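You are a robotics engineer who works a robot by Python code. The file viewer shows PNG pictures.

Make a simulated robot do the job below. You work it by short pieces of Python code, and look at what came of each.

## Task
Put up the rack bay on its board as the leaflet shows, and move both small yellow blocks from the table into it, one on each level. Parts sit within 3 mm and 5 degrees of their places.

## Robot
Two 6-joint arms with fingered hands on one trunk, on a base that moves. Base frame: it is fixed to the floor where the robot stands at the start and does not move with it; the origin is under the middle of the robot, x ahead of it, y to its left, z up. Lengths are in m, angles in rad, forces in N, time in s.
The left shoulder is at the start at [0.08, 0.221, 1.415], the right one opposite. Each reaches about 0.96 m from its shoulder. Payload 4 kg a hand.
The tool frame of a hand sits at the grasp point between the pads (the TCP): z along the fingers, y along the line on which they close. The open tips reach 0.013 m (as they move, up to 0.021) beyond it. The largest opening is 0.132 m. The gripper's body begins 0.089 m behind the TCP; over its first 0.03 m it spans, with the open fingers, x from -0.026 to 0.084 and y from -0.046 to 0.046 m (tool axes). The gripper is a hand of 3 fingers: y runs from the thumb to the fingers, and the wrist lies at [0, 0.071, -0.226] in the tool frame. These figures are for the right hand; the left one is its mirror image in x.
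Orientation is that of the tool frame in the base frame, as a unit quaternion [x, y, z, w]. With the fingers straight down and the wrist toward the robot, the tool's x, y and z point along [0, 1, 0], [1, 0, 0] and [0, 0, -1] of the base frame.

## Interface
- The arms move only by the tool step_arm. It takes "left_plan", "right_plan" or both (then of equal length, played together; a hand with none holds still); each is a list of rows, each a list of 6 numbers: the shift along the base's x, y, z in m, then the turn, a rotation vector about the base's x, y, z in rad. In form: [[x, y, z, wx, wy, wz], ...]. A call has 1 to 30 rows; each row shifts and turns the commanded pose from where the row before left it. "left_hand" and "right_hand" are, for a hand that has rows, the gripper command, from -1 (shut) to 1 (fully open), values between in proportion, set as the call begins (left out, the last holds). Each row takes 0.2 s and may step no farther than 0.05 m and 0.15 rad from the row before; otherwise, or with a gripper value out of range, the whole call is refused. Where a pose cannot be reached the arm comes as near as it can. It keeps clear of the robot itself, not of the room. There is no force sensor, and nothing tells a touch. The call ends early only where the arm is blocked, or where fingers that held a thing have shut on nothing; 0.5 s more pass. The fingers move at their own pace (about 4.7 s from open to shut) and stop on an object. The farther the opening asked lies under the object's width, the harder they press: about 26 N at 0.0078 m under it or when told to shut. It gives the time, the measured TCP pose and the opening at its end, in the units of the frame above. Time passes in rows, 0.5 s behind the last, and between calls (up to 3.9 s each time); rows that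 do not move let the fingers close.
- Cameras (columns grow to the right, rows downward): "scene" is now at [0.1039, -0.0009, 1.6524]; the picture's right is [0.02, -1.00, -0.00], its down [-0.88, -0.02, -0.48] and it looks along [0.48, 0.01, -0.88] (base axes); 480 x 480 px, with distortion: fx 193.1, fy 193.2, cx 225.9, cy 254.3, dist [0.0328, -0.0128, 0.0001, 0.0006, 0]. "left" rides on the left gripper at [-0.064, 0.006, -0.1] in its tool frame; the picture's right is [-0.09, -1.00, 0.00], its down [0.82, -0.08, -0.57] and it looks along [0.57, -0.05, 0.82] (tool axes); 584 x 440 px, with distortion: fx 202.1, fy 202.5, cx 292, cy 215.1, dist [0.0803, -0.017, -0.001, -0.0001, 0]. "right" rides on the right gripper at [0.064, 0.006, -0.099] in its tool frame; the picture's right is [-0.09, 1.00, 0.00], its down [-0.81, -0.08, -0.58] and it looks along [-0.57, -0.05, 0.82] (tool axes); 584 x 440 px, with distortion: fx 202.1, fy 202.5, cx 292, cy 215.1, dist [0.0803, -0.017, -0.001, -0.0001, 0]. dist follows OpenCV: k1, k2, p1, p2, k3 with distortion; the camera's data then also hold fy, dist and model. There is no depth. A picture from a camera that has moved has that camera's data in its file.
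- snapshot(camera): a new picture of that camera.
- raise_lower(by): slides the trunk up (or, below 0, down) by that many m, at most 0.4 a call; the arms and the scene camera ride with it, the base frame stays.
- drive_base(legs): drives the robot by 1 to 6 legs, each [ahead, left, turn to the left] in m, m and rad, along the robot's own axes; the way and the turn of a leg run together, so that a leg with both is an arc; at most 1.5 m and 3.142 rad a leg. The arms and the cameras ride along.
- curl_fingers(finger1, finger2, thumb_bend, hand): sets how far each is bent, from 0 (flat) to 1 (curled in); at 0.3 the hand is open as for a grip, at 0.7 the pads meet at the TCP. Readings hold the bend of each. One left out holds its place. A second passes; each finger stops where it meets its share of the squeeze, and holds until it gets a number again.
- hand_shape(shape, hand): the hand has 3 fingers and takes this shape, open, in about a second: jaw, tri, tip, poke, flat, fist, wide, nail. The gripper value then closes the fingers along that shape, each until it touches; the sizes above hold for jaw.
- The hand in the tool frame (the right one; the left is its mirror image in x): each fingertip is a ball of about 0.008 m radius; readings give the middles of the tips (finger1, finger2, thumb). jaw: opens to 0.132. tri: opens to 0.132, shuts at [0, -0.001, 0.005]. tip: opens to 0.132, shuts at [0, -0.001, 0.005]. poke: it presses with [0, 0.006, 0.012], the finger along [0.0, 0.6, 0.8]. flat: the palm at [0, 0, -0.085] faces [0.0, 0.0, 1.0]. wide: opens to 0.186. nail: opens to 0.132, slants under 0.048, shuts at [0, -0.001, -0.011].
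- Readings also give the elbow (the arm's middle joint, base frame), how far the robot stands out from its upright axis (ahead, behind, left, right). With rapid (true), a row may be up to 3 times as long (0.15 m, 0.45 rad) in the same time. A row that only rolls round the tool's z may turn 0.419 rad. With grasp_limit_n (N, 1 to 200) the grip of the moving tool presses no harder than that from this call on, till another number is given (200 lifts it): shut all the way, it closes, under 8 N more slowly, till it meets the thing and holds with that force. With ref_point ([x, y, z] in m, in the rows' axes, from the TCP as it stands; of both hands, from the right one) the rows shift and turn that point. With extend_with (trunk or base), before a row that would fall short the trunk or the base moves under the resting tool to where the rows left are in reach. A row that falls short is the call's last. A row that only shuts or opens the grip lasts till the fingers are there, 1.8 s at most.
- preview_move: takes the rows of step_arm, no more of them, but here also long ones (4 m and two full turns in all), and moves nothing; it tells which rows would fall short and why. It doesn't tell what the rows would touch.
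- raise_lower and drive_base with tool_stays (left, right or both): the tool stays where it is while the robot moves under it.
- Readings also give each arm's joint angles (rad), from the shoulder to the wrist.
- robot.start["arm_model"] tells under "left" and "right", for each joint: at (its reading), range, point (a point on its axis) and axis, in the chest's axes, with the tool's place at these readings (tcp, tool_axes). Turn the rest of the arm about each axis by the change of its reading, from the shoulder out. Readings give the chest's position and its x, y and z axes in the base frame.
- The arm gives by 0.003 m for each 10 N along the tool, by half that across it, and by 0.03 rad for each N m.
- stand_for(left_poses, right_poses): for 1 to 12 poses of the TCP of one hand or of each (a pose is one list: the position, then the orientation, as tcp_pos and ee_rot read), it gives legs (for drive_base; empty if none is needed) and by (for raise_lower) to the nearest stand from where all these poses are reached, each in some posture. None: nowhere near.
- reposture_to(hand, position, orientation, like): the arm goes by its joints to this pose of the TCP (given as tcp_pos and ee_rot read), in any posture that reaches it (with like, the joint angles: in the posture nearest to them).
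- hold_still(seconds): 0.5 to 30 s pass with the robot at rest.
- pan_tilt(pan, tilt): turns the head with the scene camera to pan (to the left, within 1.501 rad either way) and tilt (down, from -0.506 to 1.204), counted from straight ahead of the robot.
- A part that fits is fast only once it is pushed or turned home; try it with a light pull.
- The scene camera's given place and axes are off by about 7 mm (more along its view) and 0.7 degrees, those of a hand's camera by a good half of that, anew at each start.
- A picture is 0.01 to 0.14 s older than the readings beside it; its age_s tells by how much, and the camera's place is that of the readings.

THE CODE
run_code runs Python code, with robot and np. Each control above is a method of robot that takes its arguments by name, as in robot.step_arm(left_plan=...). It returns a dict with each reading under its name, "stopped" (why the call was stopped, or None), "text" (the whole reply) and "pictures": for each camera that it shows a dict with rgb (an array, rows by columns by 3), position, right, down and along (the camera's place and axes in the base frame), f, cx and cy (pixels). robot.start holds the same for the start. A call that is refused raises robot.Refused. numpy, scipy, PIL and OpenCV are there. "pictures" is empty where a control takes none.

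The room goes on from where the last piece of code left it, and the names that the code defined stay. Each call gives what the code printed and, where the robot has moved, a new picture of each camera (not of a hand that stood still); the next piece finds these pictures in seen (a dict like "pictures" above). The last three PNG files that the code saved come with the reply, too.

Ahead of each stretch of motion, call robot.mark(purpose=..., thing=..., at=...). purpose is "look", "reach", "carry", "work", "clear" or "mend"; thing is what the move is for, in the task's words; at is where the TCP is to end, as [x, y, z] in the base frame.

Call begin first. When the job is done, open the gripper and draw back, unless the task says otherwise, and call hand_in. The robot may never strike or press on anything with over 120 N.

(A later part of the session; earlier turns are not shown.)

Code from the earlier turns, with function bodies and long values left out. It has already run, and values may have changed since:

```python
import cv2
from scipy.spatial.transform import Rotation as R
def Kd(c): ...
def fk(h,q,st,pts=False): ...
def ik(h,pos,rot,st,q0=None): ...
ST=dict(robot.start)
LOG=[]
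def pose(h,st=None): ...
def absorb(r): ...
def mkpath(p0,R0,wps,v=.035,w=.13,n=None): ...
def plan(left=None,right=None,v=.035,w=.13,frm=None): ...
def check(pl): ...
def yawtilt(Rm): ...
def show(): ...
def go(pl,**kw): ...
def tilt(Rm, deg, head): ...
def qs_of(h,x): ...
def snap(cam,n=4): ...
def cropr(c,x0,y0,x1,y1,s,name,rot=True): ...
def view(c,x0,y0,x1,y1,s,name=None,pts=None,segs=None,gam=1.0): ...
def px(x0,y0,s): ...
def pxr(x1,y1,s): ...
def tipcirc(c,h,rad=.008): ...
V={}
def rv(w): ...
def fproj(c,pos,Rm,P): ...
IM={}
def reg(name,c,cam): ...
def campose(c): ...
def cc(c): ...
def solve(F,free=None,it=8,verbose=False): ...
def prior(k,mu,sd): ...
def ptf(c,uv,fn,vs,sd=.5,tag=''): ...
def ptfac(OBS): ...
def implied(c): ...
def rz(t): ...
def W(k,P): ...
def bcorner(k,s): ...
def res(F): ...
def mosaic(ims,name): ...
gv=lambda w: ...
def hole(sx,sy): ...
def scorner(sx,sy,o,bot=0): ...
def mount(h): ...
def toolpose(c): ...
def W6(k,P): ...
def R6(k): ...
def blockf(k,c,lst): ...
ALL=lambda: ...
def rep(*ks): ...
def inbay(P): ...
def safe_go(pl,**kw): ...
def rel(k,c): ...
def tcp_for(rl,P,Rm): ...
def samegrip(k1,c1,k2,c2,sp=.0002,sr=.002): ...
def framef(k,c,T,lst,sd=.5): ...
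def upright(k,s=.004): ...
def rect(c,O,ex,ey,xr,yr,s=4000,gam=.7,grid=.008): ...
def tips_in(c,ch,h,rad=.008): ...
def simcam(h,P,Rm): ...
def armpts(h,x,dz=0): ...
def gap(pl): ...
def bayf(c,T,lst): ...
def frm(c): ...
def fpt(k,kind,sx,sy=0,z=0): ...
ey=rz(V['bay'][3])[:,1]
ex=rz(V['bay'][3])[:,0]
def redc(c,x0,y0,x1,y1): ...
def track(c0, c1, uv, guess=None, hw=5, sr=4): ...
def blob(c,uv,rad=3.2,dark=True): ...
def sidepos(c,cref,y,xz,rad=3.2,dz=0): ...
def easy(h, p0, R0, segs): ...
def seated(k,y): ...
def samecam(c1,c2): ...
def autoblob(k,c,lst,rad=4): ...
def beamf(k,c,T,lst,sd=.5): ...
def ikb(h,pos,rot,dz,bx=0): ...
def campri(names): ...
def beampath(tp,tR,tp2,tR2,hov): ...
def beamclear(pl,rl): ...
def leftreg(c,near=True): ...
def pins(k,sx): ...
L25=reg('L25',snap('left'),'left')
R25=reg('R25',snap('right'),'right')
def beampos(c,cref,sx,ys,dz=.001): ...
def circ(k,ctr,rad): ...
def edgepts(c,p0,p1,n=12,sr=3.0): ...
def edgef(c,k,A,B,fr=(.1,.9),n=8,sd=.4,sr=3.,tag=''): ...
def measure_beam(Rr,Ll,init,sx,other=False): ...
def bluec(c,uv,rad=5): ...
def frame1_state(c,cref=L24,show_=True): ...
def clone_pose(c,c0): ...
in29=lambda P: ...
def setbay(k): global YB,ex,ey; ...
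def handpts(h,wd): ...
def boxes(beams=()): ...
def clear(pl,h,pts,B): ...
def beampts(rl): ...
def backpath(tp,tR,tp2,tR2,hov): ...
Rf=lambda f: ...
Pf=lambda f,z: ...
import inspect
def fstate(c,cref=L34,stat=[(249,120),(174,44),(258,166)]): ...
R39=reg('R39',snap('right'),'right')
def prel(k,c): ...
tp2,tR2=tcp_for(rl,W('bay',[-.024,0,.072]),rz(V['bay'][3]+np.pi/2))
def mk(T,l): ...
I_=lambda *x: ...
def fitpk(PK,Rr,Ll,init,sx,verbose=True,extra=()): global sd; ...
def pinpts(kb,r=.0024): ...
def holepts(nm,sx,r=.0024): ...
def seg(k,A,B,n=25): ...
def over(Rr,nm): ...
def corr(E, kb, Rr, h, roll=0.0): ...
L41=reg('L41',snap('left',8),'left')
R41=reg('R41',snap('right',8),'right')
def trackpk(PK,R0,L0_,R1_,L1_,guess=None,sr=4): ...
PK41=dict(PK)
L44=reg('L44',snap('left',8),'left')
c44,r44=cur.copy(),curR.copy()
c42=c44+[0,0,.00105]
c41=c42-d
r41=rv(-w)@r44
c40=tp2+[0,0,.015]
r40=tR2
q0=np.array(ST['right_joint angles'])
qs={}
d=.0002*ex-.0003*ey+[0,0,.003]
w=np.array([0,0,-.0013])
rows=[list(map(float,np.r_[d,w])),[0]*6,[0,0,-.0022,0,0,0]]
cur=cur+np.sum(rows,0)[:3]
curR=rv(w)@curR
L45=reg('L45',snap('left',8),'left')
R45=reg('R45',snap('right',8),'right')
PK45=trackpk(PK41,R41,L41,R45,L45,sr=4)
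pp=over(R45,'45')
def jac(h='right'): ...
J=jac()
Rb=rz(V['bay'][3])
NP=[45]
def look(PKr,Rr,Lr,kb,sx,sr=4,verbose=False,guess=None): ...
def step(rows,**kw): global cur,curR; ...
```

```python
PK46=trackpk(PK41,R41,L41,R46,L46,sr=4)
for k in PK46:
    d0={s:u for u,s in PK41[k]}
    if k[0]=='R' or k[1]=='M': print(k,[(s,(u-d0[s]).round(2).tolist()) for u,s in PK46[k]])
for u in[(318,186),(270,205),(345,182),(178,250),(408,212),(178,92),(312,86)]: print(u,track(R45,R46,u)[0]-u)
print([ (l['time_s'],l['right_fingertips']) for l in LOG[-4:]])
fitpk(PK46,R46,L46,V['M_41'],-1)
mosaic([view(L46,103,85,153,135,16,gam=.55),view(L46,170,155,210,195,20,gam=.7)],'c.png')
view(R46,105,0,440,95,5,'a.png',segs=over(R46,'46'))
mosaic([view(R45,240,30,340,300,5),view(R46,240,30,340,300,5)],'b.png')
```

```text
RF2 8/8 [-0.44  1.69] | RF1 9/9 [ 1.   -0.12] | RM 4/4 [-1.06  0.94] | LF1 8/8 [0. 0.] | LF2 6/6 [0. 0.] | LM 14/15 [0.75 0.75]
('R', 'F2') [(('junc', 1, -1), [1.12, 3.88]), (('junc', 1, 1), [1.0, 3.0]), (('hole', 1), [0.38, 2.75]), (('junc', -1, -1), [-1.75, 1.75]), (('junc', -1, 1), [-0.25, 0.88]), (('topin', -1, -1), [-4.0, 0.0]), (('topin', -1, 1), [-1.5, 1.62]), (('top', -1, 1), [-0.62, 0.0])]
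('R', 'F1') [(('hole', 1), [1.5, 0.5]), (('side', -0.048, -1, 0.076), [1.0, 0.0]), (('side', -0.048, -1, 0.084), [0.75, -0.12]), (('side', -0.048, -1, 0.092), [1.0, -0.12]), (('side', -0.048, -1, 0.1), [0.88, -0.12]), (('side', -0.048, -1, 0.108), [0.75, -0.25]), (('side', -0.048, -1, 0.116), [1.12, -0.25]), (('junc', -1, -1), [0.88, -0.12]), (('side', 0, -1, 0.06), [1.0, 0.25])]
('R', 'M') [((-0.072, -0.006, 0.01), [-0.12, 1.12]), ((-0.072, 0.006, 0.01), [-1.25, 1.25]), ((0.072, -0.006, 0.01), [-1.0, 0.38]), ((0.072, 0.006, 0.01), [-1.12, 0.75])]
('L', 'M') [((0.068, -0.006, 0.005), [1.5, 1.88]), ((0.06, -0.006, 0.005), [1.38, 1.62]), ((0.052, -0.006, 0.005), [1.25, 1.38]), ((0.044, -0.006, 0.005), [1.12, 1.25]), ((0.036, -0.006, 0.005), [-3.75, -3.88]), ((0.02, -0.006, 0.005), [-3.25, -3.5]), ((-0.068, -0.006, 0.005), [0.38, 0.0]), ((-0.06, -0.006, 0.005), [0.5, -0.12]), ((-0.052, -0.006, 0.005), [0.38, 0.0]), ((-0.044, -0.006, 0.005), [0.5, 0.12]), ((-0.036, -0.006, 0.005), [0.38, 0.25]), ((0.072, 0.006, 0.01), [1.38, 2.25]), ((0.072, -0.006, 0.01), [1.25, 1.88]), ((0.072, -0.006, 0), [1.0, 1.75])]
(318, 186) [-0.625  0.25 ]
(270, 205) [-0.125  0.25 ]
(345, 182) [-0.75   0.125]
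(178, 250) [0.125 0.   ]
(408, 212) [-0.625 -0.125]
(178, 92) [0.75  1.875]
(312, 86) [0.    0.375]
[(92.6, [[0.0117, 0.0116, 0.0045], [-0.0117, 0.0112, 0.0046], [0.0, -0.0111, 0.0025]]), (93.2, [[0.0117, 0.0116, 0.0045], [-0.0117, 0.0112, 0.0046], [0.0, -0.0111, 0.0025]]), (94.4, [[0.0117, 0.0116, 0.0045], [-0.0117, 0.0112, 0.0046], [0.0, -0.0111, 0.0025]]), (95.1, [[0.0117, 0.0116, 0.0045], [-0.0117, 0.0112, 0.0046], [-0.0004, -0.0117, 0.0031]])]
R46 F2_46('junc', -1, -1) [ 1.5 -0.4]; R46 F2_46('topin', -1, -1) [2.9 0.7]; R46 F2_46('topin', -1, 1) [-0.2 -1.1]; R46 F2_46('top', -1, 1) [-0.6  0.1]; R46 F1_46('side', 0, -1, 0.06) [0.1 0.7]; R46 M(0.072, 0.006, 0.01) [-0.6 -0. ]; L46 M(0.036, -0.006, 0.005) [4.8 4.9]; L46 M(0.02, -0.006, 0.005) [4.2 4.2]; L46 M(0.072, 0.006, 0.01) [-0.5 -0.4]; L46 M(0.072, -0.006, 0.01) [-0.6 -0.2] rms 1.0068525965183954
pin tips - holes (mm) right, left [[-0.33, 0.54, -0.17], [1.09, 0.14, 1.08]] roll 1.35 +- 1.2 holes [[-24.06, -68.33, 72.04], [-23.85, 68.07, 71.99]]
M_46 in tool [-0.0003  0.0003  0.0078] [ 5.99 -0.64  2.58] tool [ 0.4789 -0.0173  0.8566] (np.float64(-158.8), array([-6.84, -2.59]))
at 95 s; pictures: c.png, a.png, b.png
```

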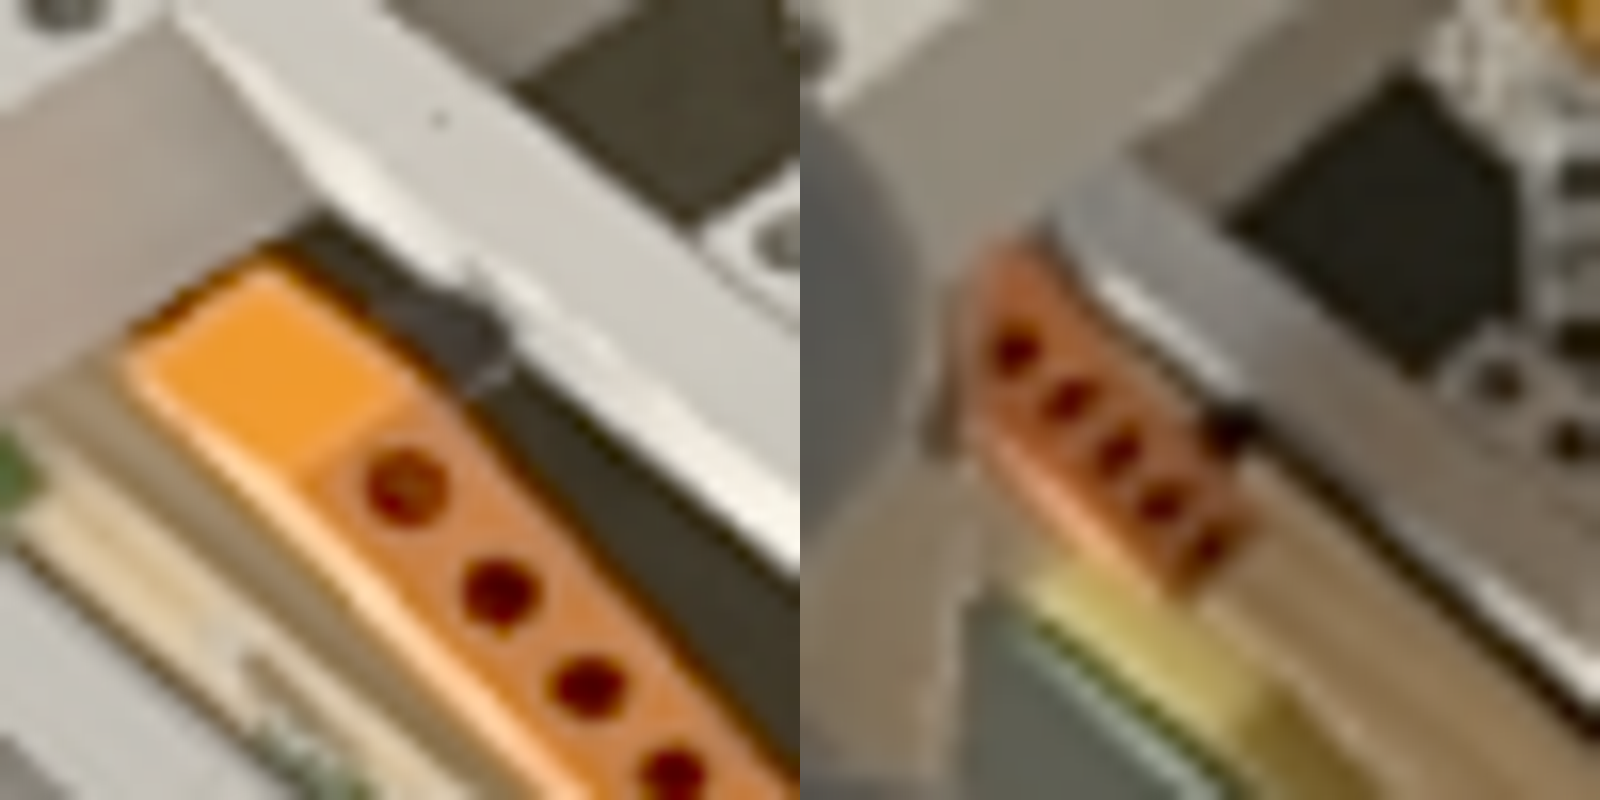

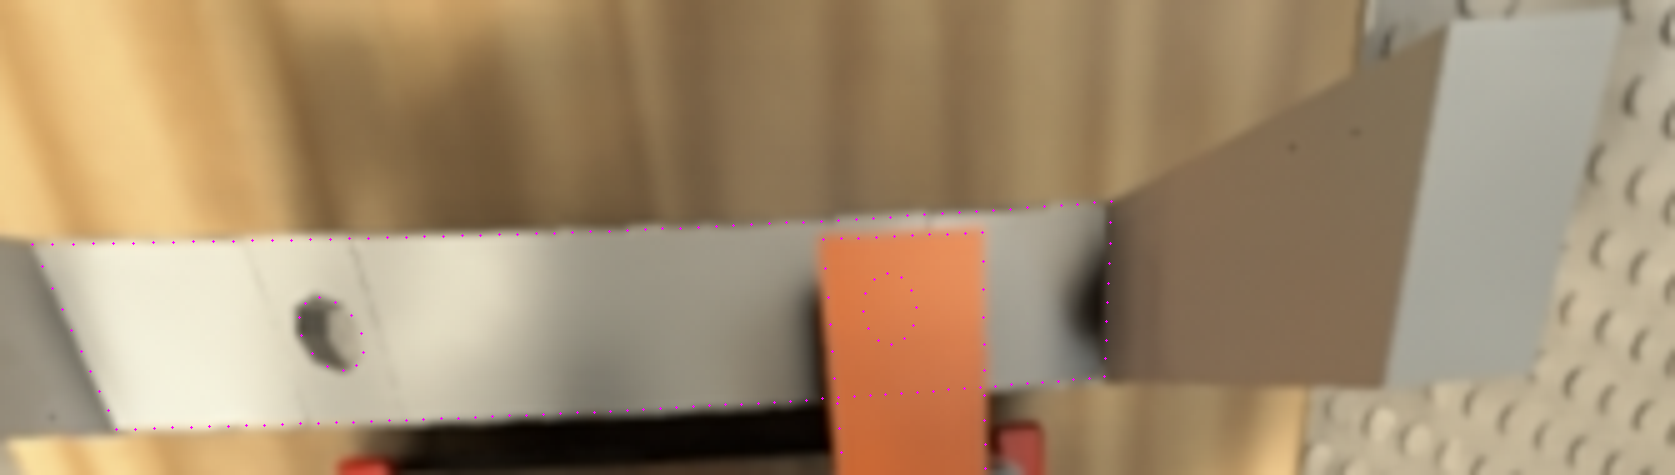

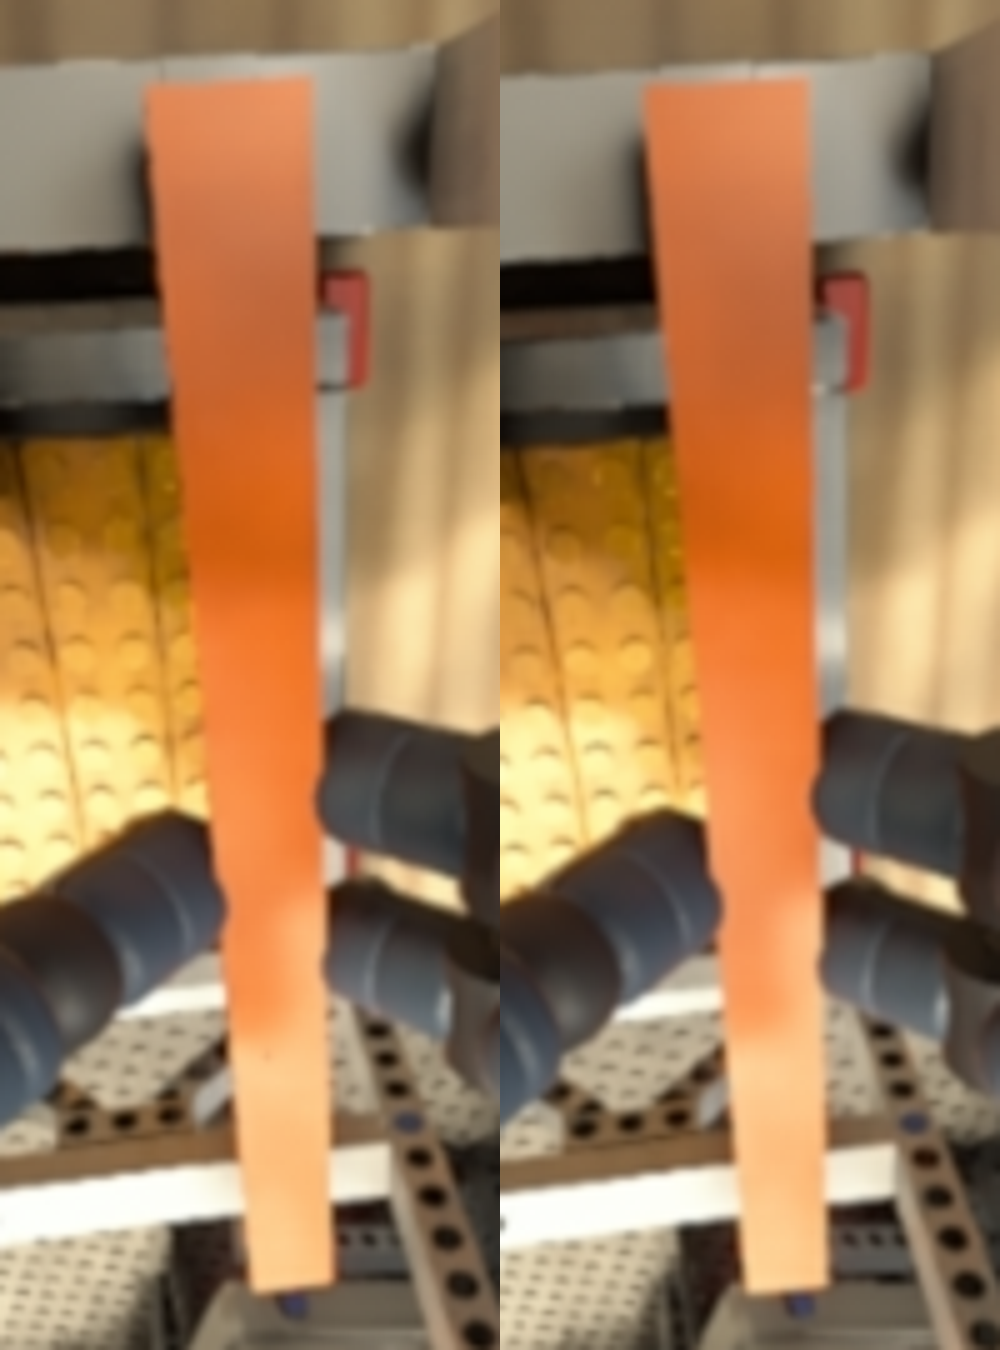

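```python
def edgew(c,k,A,B,off,wk,fr,n,sr,sd=.4,tag=''):
    # edge from A to B of body k, pushed out by V[wk]*off
    A=np.array(A,float);B=np.array(B,float);off=np.array(off,float);pts=[]
    for f in np.linspace(*fr,n):
        uv=fproj(c,*campose(c),W6(k,np.array([A+(B-A)*(f-.001),A+(B-A)*(f+.001)])+off*V[wk][0]))
        if 4<uv[0,0]<580 and 4<uv[0,1]<436: pts.append(edgepts(c,uv[0],uv[1],1,sr)[0])
    if not pts: return None
    K_,d_c=Kd(c);q=cv2.undistortPointsIter(np.array(pts)[:,None],K_,d_c,None,None,(3,100,1e-9))[:,0];q=np.c_[q,np.ones(len(q))]
    def f():
        p_,R_=campose(c);Q=(W6(k,np.array([A,B])+off*V[wk][0])-p_)@R_;l=np.cross(Q[0],Q[1]);return q@l/np.linalg.norm(l[:2])*202/sd
    return dict(v=['n_'+c['name'],'m_'+c['cam'],k,wk],f=f,rob=2,tag=c['name']+' '+k[:2]+tag)
LSTAT={k:PK41[k] for k in[('L','F1'),('L','F2')]}
BH2={-1:[(.068,3.8),(.06,3.6),(.052,3.4),(.044,3.2),(.036,3),(.028,2.9),(-.068,1.8),(-.06,1.8),(-.052,1.9),(-.044,1.9)],1:[(.068,4.4),(.06,4)]}
def meas(n,init,sx,verbose=False,spans=None):
    n=str(n);Rr,Ll=IM['R'+n],IM['L'+n];kb,k1,k2='M_'+n,'F1_'+n,'F2_'+n
    nom=lambda y:np.r_[W('bay',[0,y,0]),V['bay'][3],0,0];V[kb]=init.copy();V[k1]=nom(.068);V[k2]=nom(-.068)
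    for k in('wM','wF','w0'): V[k]=np.array([.0002 if k!='w0' else 0.])
    free={kb,k1,k2,'n_R'+n,'n_L'+n,'wM','wF'}
    base=[prior(k,V[k],[.0002,.0002,.0001,.003,.002,.002]) for k in(k1,k2)]+campri(['R'+n,'L'+n])+[prior(kb,init,[.01]*3+[.1]*3)]
    for sr in(3,2):
        F=[edgew(Rr,kb,[-.072,s*.006,.01],[.072,s*.006,.01],[0,s,0],'wM',fr,m,sr,tag='side') for s in(-1,1) for fr,m in(((.02,.36),10),((.72,.98),6))]
        F+=[edgew(Rr,kb,[s*.072,-.006,.01],[s*.072,.006,.01],[s,0,0],'wM',(.2,.8),6,min(sr,2),tag='end') for s in(-1,1)]
        sp=spans or ([(.03,.1),(.38,.95)] if sx<0 else [(.36,.6),(.9,.97)])
        F+=[edgew(Rr,k2,[-.044,s*.006,.072],[.044,s*.006,.072],[0,s,0],'wF',fr,5,sr,tag='bar') for s in(-1,1) for fr in sp]
        F+=[edgew(Rr,k2,[s*.044,-.006,.072],[s*.044,.006,.072],[-s,0,0],'w0',(.15,.85),4,sr,tag='junc') for s in(-1,1) if s!=sx or sx>0]
        F+=[edgew(Rr,k2,[sx*.044,-.006,.128],[sx*.044,.006,.128],[-sx,0,0],'w0',(.3,.85),5,sr*1.5,tag='topin'),edgew(Rr,k2,[sx*.044,.006,.128],[sx*.052,.006,.128],[0,1,0],'wF',(.2,.8),3,sr*1.5,tag='top')]
        F+=[edgew(Rr,k2,[t*.044,s*.006,.072],[t*.044,s*.006,.128],[0,s,0],'wF',(.15,.85) if t==sx else (.08,.3),4,sr,tag='post') for s in(-1,1) for t in(-1,1)]
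        F+=autoblob(k1,Rr,[('side',sx*.048,-1,z) for z in(.076,.084,.092)]+([('hole',1)] if sx<0 else [('side',0,-1,.06)]),3.4)+autoblob(k1,Rr,[('side',sx*.048,-1,z) for z in(.108,.116)],4.2)
        F+=[edgew(Rr,k1,[-.044,s*.006,.072],[.044,s*.006,.072],[0,s,0],'wF',(.38,.62),3,sr,tag='bar') for s in(-1,1)]
        for (c,o),l in LSTAT.items():
            for u,s in l:
                if sx>0 and s in SKIP: continue
                F+=autoblob(o+'_'+n,Ll,[s],{('F1','blue'):4.5,('F1','side'):3.5,('F2','blue'):3,('F2','side'):2.2}[o,s[0]])
        for x,rad in BH2[sx]:
            uv=blob(Ll,fproj(Ll,*campose(Ll),W6(kb,[x,-.006,.005]))[0],rad);F.append(ptf(Ll,uv,(lambda x=x:W6(kb,[x,-.006,.005])),[kb],sd=.4,tag='bh%g'%x))
        F+=[edgew(Ll,kb,[.072,.006,0],[.072,.006,.01],[0,0,0],'w0',(.25,.75),3,1.5,tag='endv')]
        if sx<0: F+=[edgew(Ll,kb,[.072,.006,.01],[.02,.006,.01],[0,0,0],'w0',(.05,.5),5,1.5,tag='topedge'),edgew(Ll,kb,[.072,-.006,0],[.02,-.006,0],[0,0,0],'w0',(.4,.9),5,1.5,tag='botedge')]
        F=[f for f in F if f];s_=solve(F+base,free,it=6)
    if verbose: print('; '.join('%s %.1f'%(f['tag'][0]+f['tag'][3:],np.sqrt(np.mean(f['f']()**2))*.4) for f in F),V['wM'],V['wF'])
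    P=inbay(W6(kb,[[-.068,0,-.0065],[.068,0,-.0065]]));Hh=inbay([W6(k2,[sx*.024,0,.072]),W6(k1,[sx*.024,0,.072])])
    print(n,'tips-holes',((P-Hh)*1000).round(2).tolist(),'roll',round(np.degrees(np.r_[V[kb][4:],0]@ey),2),'+-',np.degrees(s_[kb][5]).round(1),'holes',(Hh*1000).round(2).tolist());prel(kb,Rr)
    return P-Hh
SKIP=[]
for n in(41,44,45,46): E=meas(n,V['M_%d'%n],-1,verbose=n==46)
```

```text
41 tips-holes [[0.68, 0.88, 0.06], [0.14, 0.45, 0.34]] roll -1.78 +- 1.0 holes [[-24.08, -68.23, 71.99], [-23.9, 68.2, 72.01]]
M_41 in tool [-0.0003  0.0003  0.0081] [ 9.13 -0.17  2.28] tool [ 0.4785 -0.0169  0.8566] (np.float64(-158.3), array([-6.83, -2.65]))
44 tips-holes [[0.85, 1.14, -0.44], [0.19, 0.68, -0.03]] roll -1.94 +- 1.0 holes [[-24.09, -68.2, 71.97], [-23.87, 68.27, 72.04]]
M_44 in tool [-0.0003  0.0002  0.008 ] [ 9.26 -0.22  2.23] tool [ 0.4784 -0.0167  0.8561] (np.float64(-158.31), array([-6.82, -2.62]))
45 tips-holes [[0.65, 0.86, 0.18], [-0.02, 0.47, 0.6]] roll -1.8 +- 1.0 holes [[-24.1, -68.2, 71.99], [-23.89, 68.18, 72.01]]
M_45 in tool [-0.0003  0.0002  0.0081] [ 9.16 -0.24  2.23] tool [ 0.4783 -0.017   0.8568] (np.float64(-158.3), array([-6.83, -2.66]))
R M_side 0.3; R M_side 0.1; R M_side 0.1; R M_side 0.1; R M_end 0.0; R M_end 0.1; R F2bar 0.5; R F2bar 0.3; R F2bar 0.3; R F2bar 0.2; R F2junc 0.1; R F2topin 0.0; R F2top 0.8; R F2post 0.9; R F2post 0.2; R F2post 0.1; R F2post 0.2; R F1_46('side', -0.048, -1, 0.076) 0.1; R F1_46('side', -0.048, -1, 0.084) 0.1; R F1_46('side', -0.048, -1, 0.092) 0.1; R F1_46('hole', 1) 0.1; R F1_46('side', -0.048, -1, 0.108) 0.1; R F1_46('side', -0.048, -1, 0.116) 0.1; R F1bar 0.1; R F1bar 0.2; L F1_46('blue', -1, 1) 1.4; L F1_46('blue', 1, 1) 0.1; L F1_46('side', 0.048, 1, 0.084) 0.1; L F1_46('side', 0.048, 1, 0.06) 0.1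; L F1_46('side', -0.048, 1, 0.076) 0.3; L F1_46('side', 0, 1, 0.06) 0.1; L F1_46('side', -0.048, 1, 0.012) 0.2; L F1_46('side', 0.048, 1, 0.012) 0.0; L F2_46('blue', 1, 1) 0.1; L F2_46('side', 0.048, 1, 0.012) 0.1; L F2_46('side', 0.048, 1, 0.084) 0.1; L F2_46('side', 0.048, 1, 0.092) 0.1; L F2_46('side', 0.048, 1, 0.1) 0.1; L F2_46('side', 0.048, 1, 0.124) 0.0; L bh0.068 0.2; L bh0.06 0.1; L bh0.052 0.1; L bh0.044 0.1; L bh0.036 0.3; L bh0.028 0.0; L bh-0.068 0.1; L bh-0.06 0.1; L bh-0.052 0.1; L bh-0.044 0.0; L M_endv 0.1; L M_topedge 0.3; L M_botedge 0.2 [0.0003] [0.0002]
46 tips-holes [[0.16, -0.24, -0.24], [1.23, -0.4, 1.08]] roll 0.16 +- 1.0 holes [[-24.06, -68.05, 71.98], [-23.86, 68.09, 72.04]]
M_46 in tool [0.0004 0.0001 0.0078] [ 7.2  -0.71  2.47] tool [ 0.4788 -0.0172  0.8565] (np.float64(-158.76), array([-6.85, -2.62]))
at 95 s; pictures: none, as the robot has not moved
```

```python
sv={k:V[k].copy() for k in V}
try:
    V['bay']=np.r_[(V['F1_25'][:3]+V['F2_25'][:3])/2,np.arctan2(*(V['F1_25'][:2]-V['F2_25'][:2])[::-1])-np.pi/2];print(V['bay'])
    for n in(24,25,26): meas(n,V['M_%d'%n],-1)
finally: V.update(sv)
# profiles across the beam near its near end
def prof(c,y,x0,x1):
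    return c['rgb'][y,x0:x1].astype(int)
ims=[view(c,x0,100,x0+50,180,10) for c,x0 in((R39,266),(R45,266),(R46,266))]
mosaic(ims,'a.png')
mosaic([view(c,x0,265,x0+30,295,18) for c,x0 in((R25,283),(R45,283),(R46,283))],'b.png')
```

```text
[ 0.5017 -0.013   0.7697  0.3409]
24 tips-holes [[0.42, -0.0, 12.69], [0.07, 0.3, 7.45]] roll -2.71 +- 1.1 holes [[-24.06, -67.78, 71.98], [-23.93, 67.82, 72.02]]
M_24 in tool [ 0.0012 -0.0007  0.0047] [ 7.69  1.71 -0.1 ] tool [ 0.4782 -0.0195  0.863 ] (np.float64(-160.55), array([-4.55, -2.12]))
25 tips-holes [[1.68, 0.25, -0.89], [1.0, -0.21, -6.64]] roll -2.8 +- 1.0 holes [[-24.12, -68.16, 71.99], [-23.92, 68.18, 71.99]]
M_25 in tool [ 0.0002 -0.0013  0.0073] [ 9.04  1.94 -0.2 ] tool [ 0.4793 -0.0203  0.8518] (np.float64(-160.58), array([-5.72, -2.54]))
26 tips-holes [[1.43, 0.08, -0.8], [0.92, -0.33, -6.7]] roll -2.4 +- 1.0 holes [[-24.2, -68.16, 71.99], [-23.86, 68.12, 71.98]]
M_26 in tool [ 0.0001 -0.0013  0.0072] [ 8.67  2.05 -0.05] tool [ 0.4793 -0.0205  0.8517] (np.float64(-160.57), array([-5.76, -2.51]))
at 95 s; pictures: a.png, b.png
```

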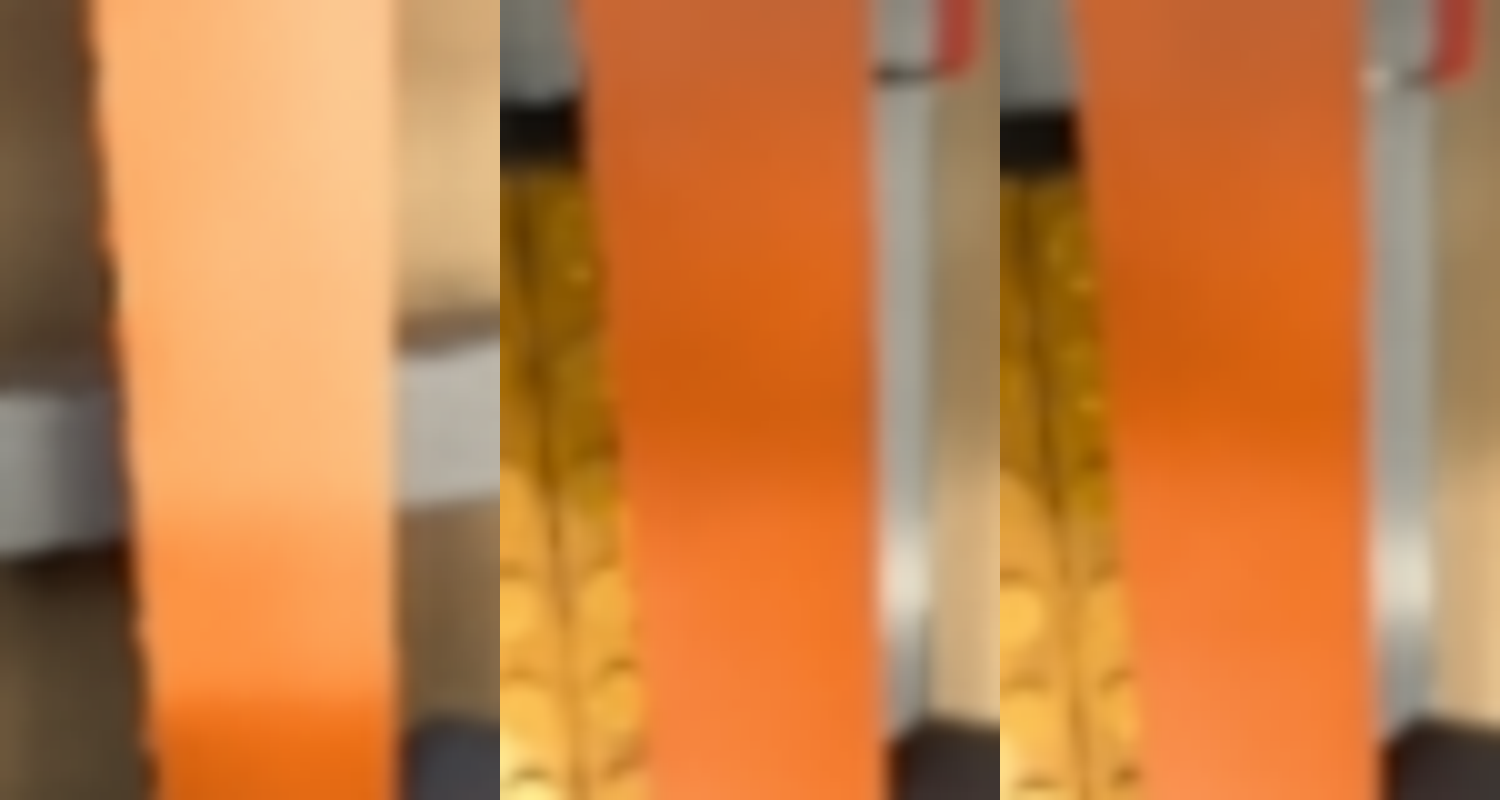

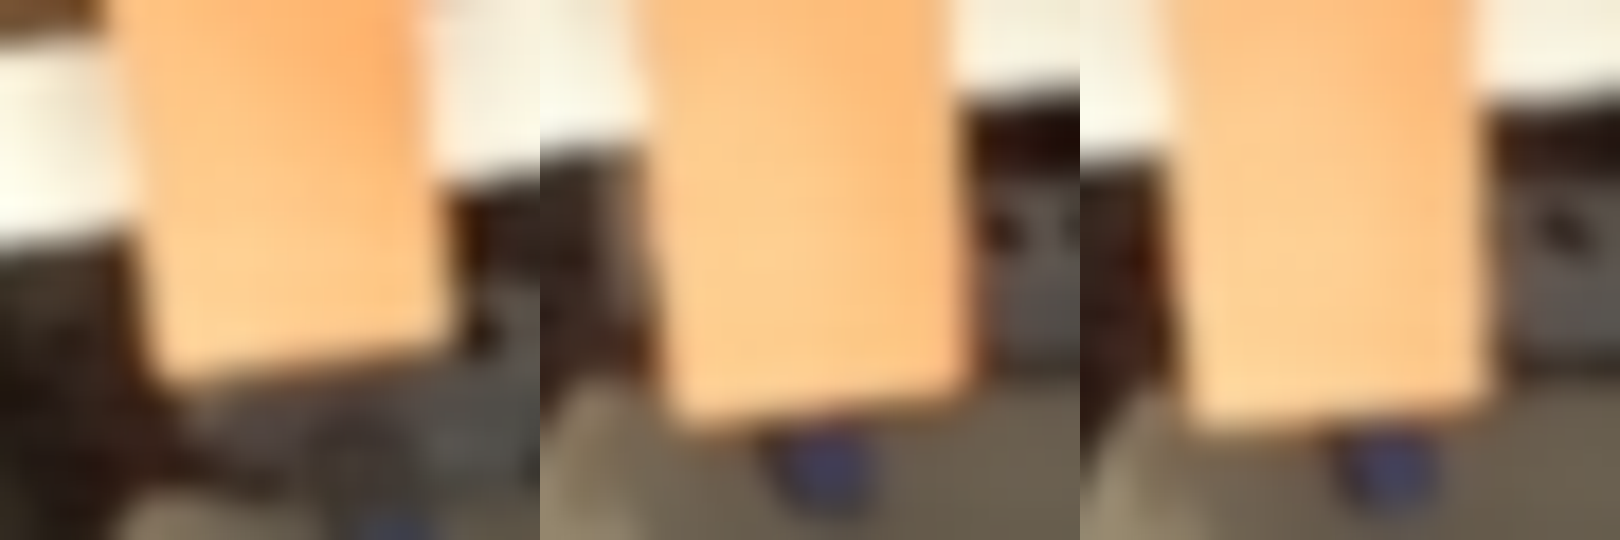

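```python
src=inspect.getsource(meas).replace("+[prior(kb,init,[.01]*3+[.1]*3)]","+[prior(kb,init,[.01]*3+[.1]*3),dict(v=[kb,'n_R'+n],f=lambda:(R.from_matrix(rel(kb,Rr)[1]@FL).as_rotvec(degrees=True)[:1]-ROLL[0])/ROLL[1])]")
exec(src);MEAS_SRC=src;ROLL=[6.1,.4]
meas(45,V['M_45'],-1);meas(46,V['M_46'],-1)
w=Rb@np.array([-.006,0,.0072]);piv=W6('M_46',[-.068,0,-.006]);tp=toolpose(R46)[0];d=piv+rv(w)@(tp-piv)-tp;print(d@Rb)
step([np.r_[d,w],[0]*6])
def shoot():
    NP[0]+=1;n=str(NP[0]);globals()['L'+n]=reg('L'+n,snap('left',8),'left');globals()['R'+n]=reg('R'+n,snap('right',8),'right')
    print(n,ST['time_s'],'cmd',cur,yawtilt(curR),'read',ST['right_tcp_pos'],ST['right_joint angles'],ST['right_gripper_width']);return NP[0]
def pred(n,m):
    # start values for picture n from picture m and the change in the readings
    V['n_R%d'%n]=V['n_R%d'%m].copy();clone_pose(IM['L%d'%n],IM['L%d'%m]);r_=rel('M_%d'%m,IM['R%d'%m]);tp,tR=toolpose(IM['R%d'%n]);Rm=tR@r_[1];yaw=np.arctan2(Rm[1,0],Rm[0,0])
    return np.r_[tp+tR@r_[0],yaw,R.from_matrix(Rm@rz(yaw).T).as_rotvec()[:2]]
def pics(n):
    l,r_=IM['L%d'%n],IM['R%d'%n]
    mosaic([view(l,103,85,153,135,16,gam=.55),view(l,170,155,210,195,20,gam=.7)],'c.png');view(r_,105,0,440,95,5,'a.png',segs=over(r_,str(n)))
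n=shoot();meas(n,pred(n,46),-1);E=meas(n,V['M_%d'%n],-1);pics(n)
```

```text
45 tips-holes [[-0.07, 0.79, 0.56], [-0.76, 0.35, 0.68]] roll 0.92 +- 0.4 holes [[-24.09, -68.24, 71.99], [-23.91, 68.2, 72.01]]
M_45 in tool [-0.0003  0.0007  0.0079] [ 6.41 -0.15  2.22] tool [ 0.4783 -0.017   0.8568] (np.float64(-158.29), array([-6.82, -2.64]))
46 tips-holes [[-0.11, -0.42, -0.12], [0.94, -0.51, 1.15]] roll 1.13 +- 0.4 holes [[-24.06, -68.01, 71.98], [-23.86, 68.07, 72.04]]
M_46 in tool [0.0005 0.0003 0.0076] [ 6.21 -0.72  2.46] tool [ 0.4788 -0.0171  0.8565] (np.float64(-158.76), array([-6.83, -2.62]))
[-0.0005  0.0001 -0.0004]
47 95.6 cmd [ 0.478  -0.0177  0.8554] (np.float64(-158.59), array([-6.73, -2.85])) read [0.4786, -0.0166, 0.855] [-0.785, -0.298, 0.0, 1.815, -0.267, -0.993, -2.646] 0.0101
47 tips-holes [[0.97, -0.48, -1.34], [1.21, -0.33, -0.29]] roll 0.81 +- 0.4 holes [[-23.99, -67.86, 71.96], [-23.88, 67.99, 72.07]]
M_47 in tool [0.0008 0.0001 0.0077] [ 6.15 -0.83  2.51] tool [ 0.4791 -0.0166  0.8552] (np.float64(-158.35), array([-6.39, -2.72]))
47 tips-holes [[0.97, -0.48, -1.33], [1.21, -0.33, -0.3]] roll 0.82 +- 0.4 holes [[-23.99, -67.86, 71.96], [-23.88, 67.98, 72.07]]
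M_47 in tool [0.0008 0.0001 0.0077] [ 6.15 -0.83  2.51] tool [ 0.4791 -0.0166  0.8552] (np.float64(-158.35), array([-6.39, -2.73]))
at 96 s; pictures: scene, c.png, a.png
```

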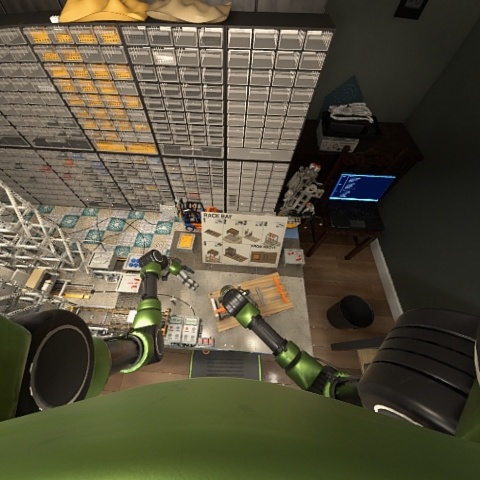

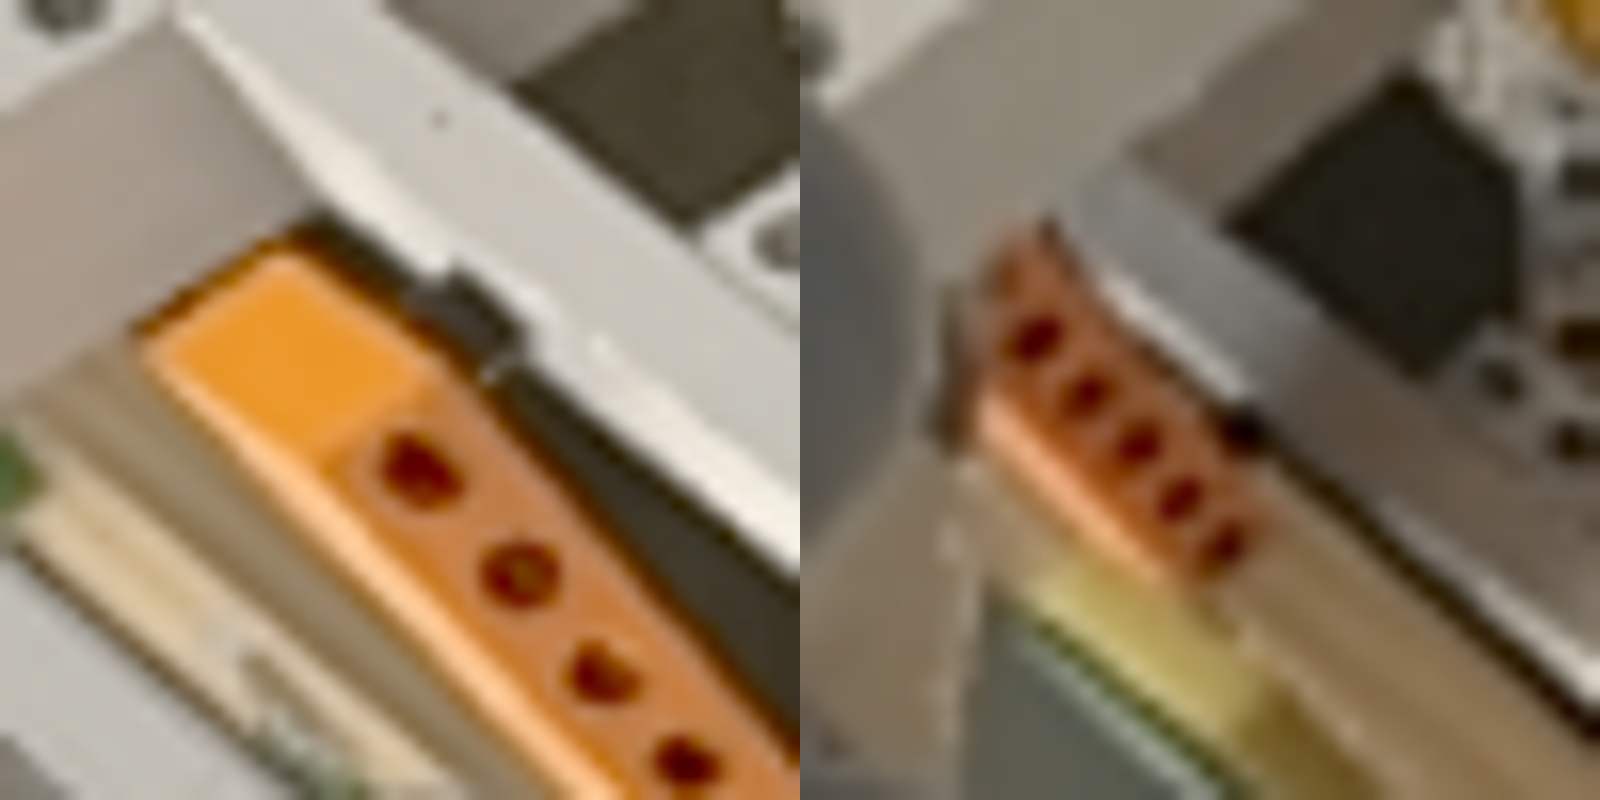

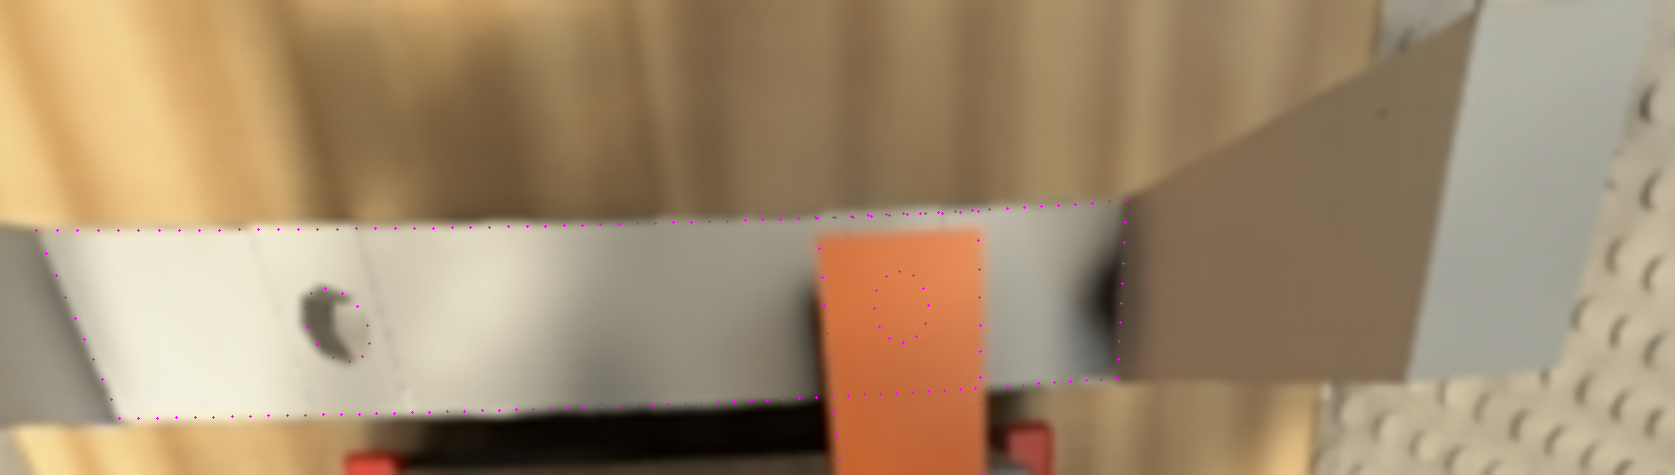

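```python
def chroma(c):
    if 'chr' not in c:
        a=c['rgb'].astype(np.float32);g=np.clip((a[...,0]-a[...,1])*2,0,255);c['chr']=np.dstack([255*(g/255)**(1/2.2)]*3)
    d_=dict(c);d_['rgb']=c['chr'];return d_
MEAS_SRC=MEAS_SRC.replace("F+=[edgew(Rr,kb,[s*.072,-.006,.01],[s*.072,.006,.01],[s,0,0],'wM',(.2,.8),6,min(sr,2),tag='end') for s in(-1,1)]","F+=[edgew(chroma(Rr) if s<0 else Rr,kb,[s*.072,-.006,.01],[s*.072,.006,.01],[s,0,0],'wM',(.2,.8),6,5 if s<0 else 2,tag='end') for s in(-1,1)]")
exec(MEAS_SRC)
for n in(41,44,45,46,47):
    import io,contextlib
    with contextlib.redirect_stdout(io.StringIO()): meas(n,V['M_%d'%n],-1)
    E=meas(n,V['M_%d'%n],-1,verbose=n==47)
pics(47)
for u in[(318,186),(270,205),(345,182),(178,250),(408,212)]: print(u,track(R46,R47,u)[0]-u)
print([ (l['time_s'],l['right_fingertips']) for l in LOG[-2:]])
mosaic([view(c,103,85,153,135,10,gam=.55) for c in (L25,L44,L47)],'b.png')
```

```text
41 tips-holes [[-0.05, 0.81, 0.44], [-0.59, 0.33, 0.43]] roll 0.94 +- 0.4 holes [[-24.08, -68.26, 72.0], [-23.91, 68.22, 72.01]]
M_41 in tool [-0.0003  0.0007  0.0079] [ 6.39 -0.09  2.27] tool [ 0.4785 -0.017   0.8566] (np.float64(-158.3), array([-6.82, -2.63]))
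44 tips-holes [[0.09, 1.06, -0.04], [-0.57, 0.55, 0.06]] roll 0.9 +- 0.4 holes [[-24.09, -68.23, 71.98], [-23.89, 68.28, 72.03]]
M_44 in tool [-0.0003  0.0007  0.0078] [ 6.4  -0.12  2.22] tool [ 0.4784 -0.0167  0.8561] (np.float64(-158.31), array([-6.81, -2.6 ]))
45 tips-holes [[-0.08, 0.79, 0.57], [-0.76, 0.35, 0.68]] roll 0.94 +- 0.4 holes [[-24.09, -68.24, 71.99], [-23.91, 68.2, 72.01]]
M_45 in tool [-0.0003  0.0007  0.0079] [ 6.4  -0.15  2.22] tool [ 0.4783 -0.017   0.8568] (np.float64(-158.29), array([-6.82, -2.64]))
46 tips-holes [[-0.09, 0.38, -0.04], [1.06, -0.18, 1.02]] roll 1.17 +- 0.4 holes [[-24.04, -68.26, 71.99], [-23.9, 68.28, 72.02]]
M_46 in tool [-0.0003  0.0002  0.0079] [ 6.24 -0.52  2.48] tool [ 0.479  -0.0174  0.8568] (np.float64(-158.77), array([-6.92, -2.55]))
R M_side 0.6; R M_side 0.1; R M_side 0.1; R M_side 0.2; R M_end 0.1; R M_end 0.2; R F2bar 0.4; R F2bar 0.3; R F2bar 0.4; R F2bar 0.3; R F2junc 0.1; R F2topin 0.0; R F2top 1.7; R F2post 0.3; R F2post 0.1; R F2post 0.2; R F2post 0.3; R F1_47('side', -0.048, -1, 0.076) 0.2; R F1_47('side', -0.048, -1, 0.084) 0.1; R F1_47('side', -0.048, -1, 0.092) 0.3; R F1_47('hole', 1) 0.4; R F1_47('side', -0.048, -1, 0.108) 0.2; R F1_47('side', -0.048, -1, 0.116) 0.3; R F1bar 0.1; R F1bar 0.1; L F1_47('blue', -1, 1) 1.6; L F1_47('blue', 1, 1) 0.0; L F1_47('side', 0.048, 1, 0.084) 0.1; L F1_47('side', 0.048, 1, 0.06) 0.1; L F1_47('side', -0.048, 1, 0.076) 0.3; L F1_47('side', 0, 1, 0.06) 0.1; L F1_47('side', -0.048, 1, 0.012) 0.2; L F1_47('side', 0.048, 1, 0.012) 0.2; L F2_47('blue', 1, 1) 0.0; L F2_47('side', 0.048, 1, 0.012) 0.2; L F2_47('side', 0.048, 1, 0.084) 0.2; L F2_47('side', 0.048, 1, 0.092) 0.1; L F2_47('side', 0.048, 1, 0.1) 0.1; L F2_47('side', 0.048, 1, 0.124) 0.1; L bh0.068 0.0; L bh0.06 0.2; L bh0.052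 0.3; L bh0.044 0.2; L bh0.036 0.1; L bh0.028 0.0; L bh-0.068 0.0; L bh-0.06 0.0; L bh-0.052 0.2; L bh-0.044 0.0; L M_endv 0.1; L M_topedge 0.2; L M_botedge 0.3 [0.0003] [0.0002]
47 tips-holes [[1.0, 0.57, -1.26], [1.37, 0.11, -0.46]] roll 0.83 +- 0.4 holes [[-23.96, -68.19, 71.98], [-23.93, 68.27, 72.04]]
M_47 in tool [-0.0003 -0.      0.0081] [ 6.2  -0.57  2.51] tool [ 0.4793 -0.0169  0.8556] (np.float64(-158.37), array([-6.51, -2.63]))
(318, 186) [-0.25 -0.25]
(270, 205) [0.   0.25]
(345, 182) [-0.5   -0.125]
(178, 250) [0. 0.]
(408, 212) [-0.375  0.   ]
[(95.1, [[0.0117, 0.0116, 0.0045], [-0.0117, 0.0112, 0.0046], [-0.0004, -0.0117, 0.0031]]), (95.6, [[0.0117, 0.0116, 0.0045], [-0.0116, 0.0119, 0.0041], [-0.0004, -0.0117, 0.0031]])]
at 96 s; pictures: c.png, a.png, b.png
```

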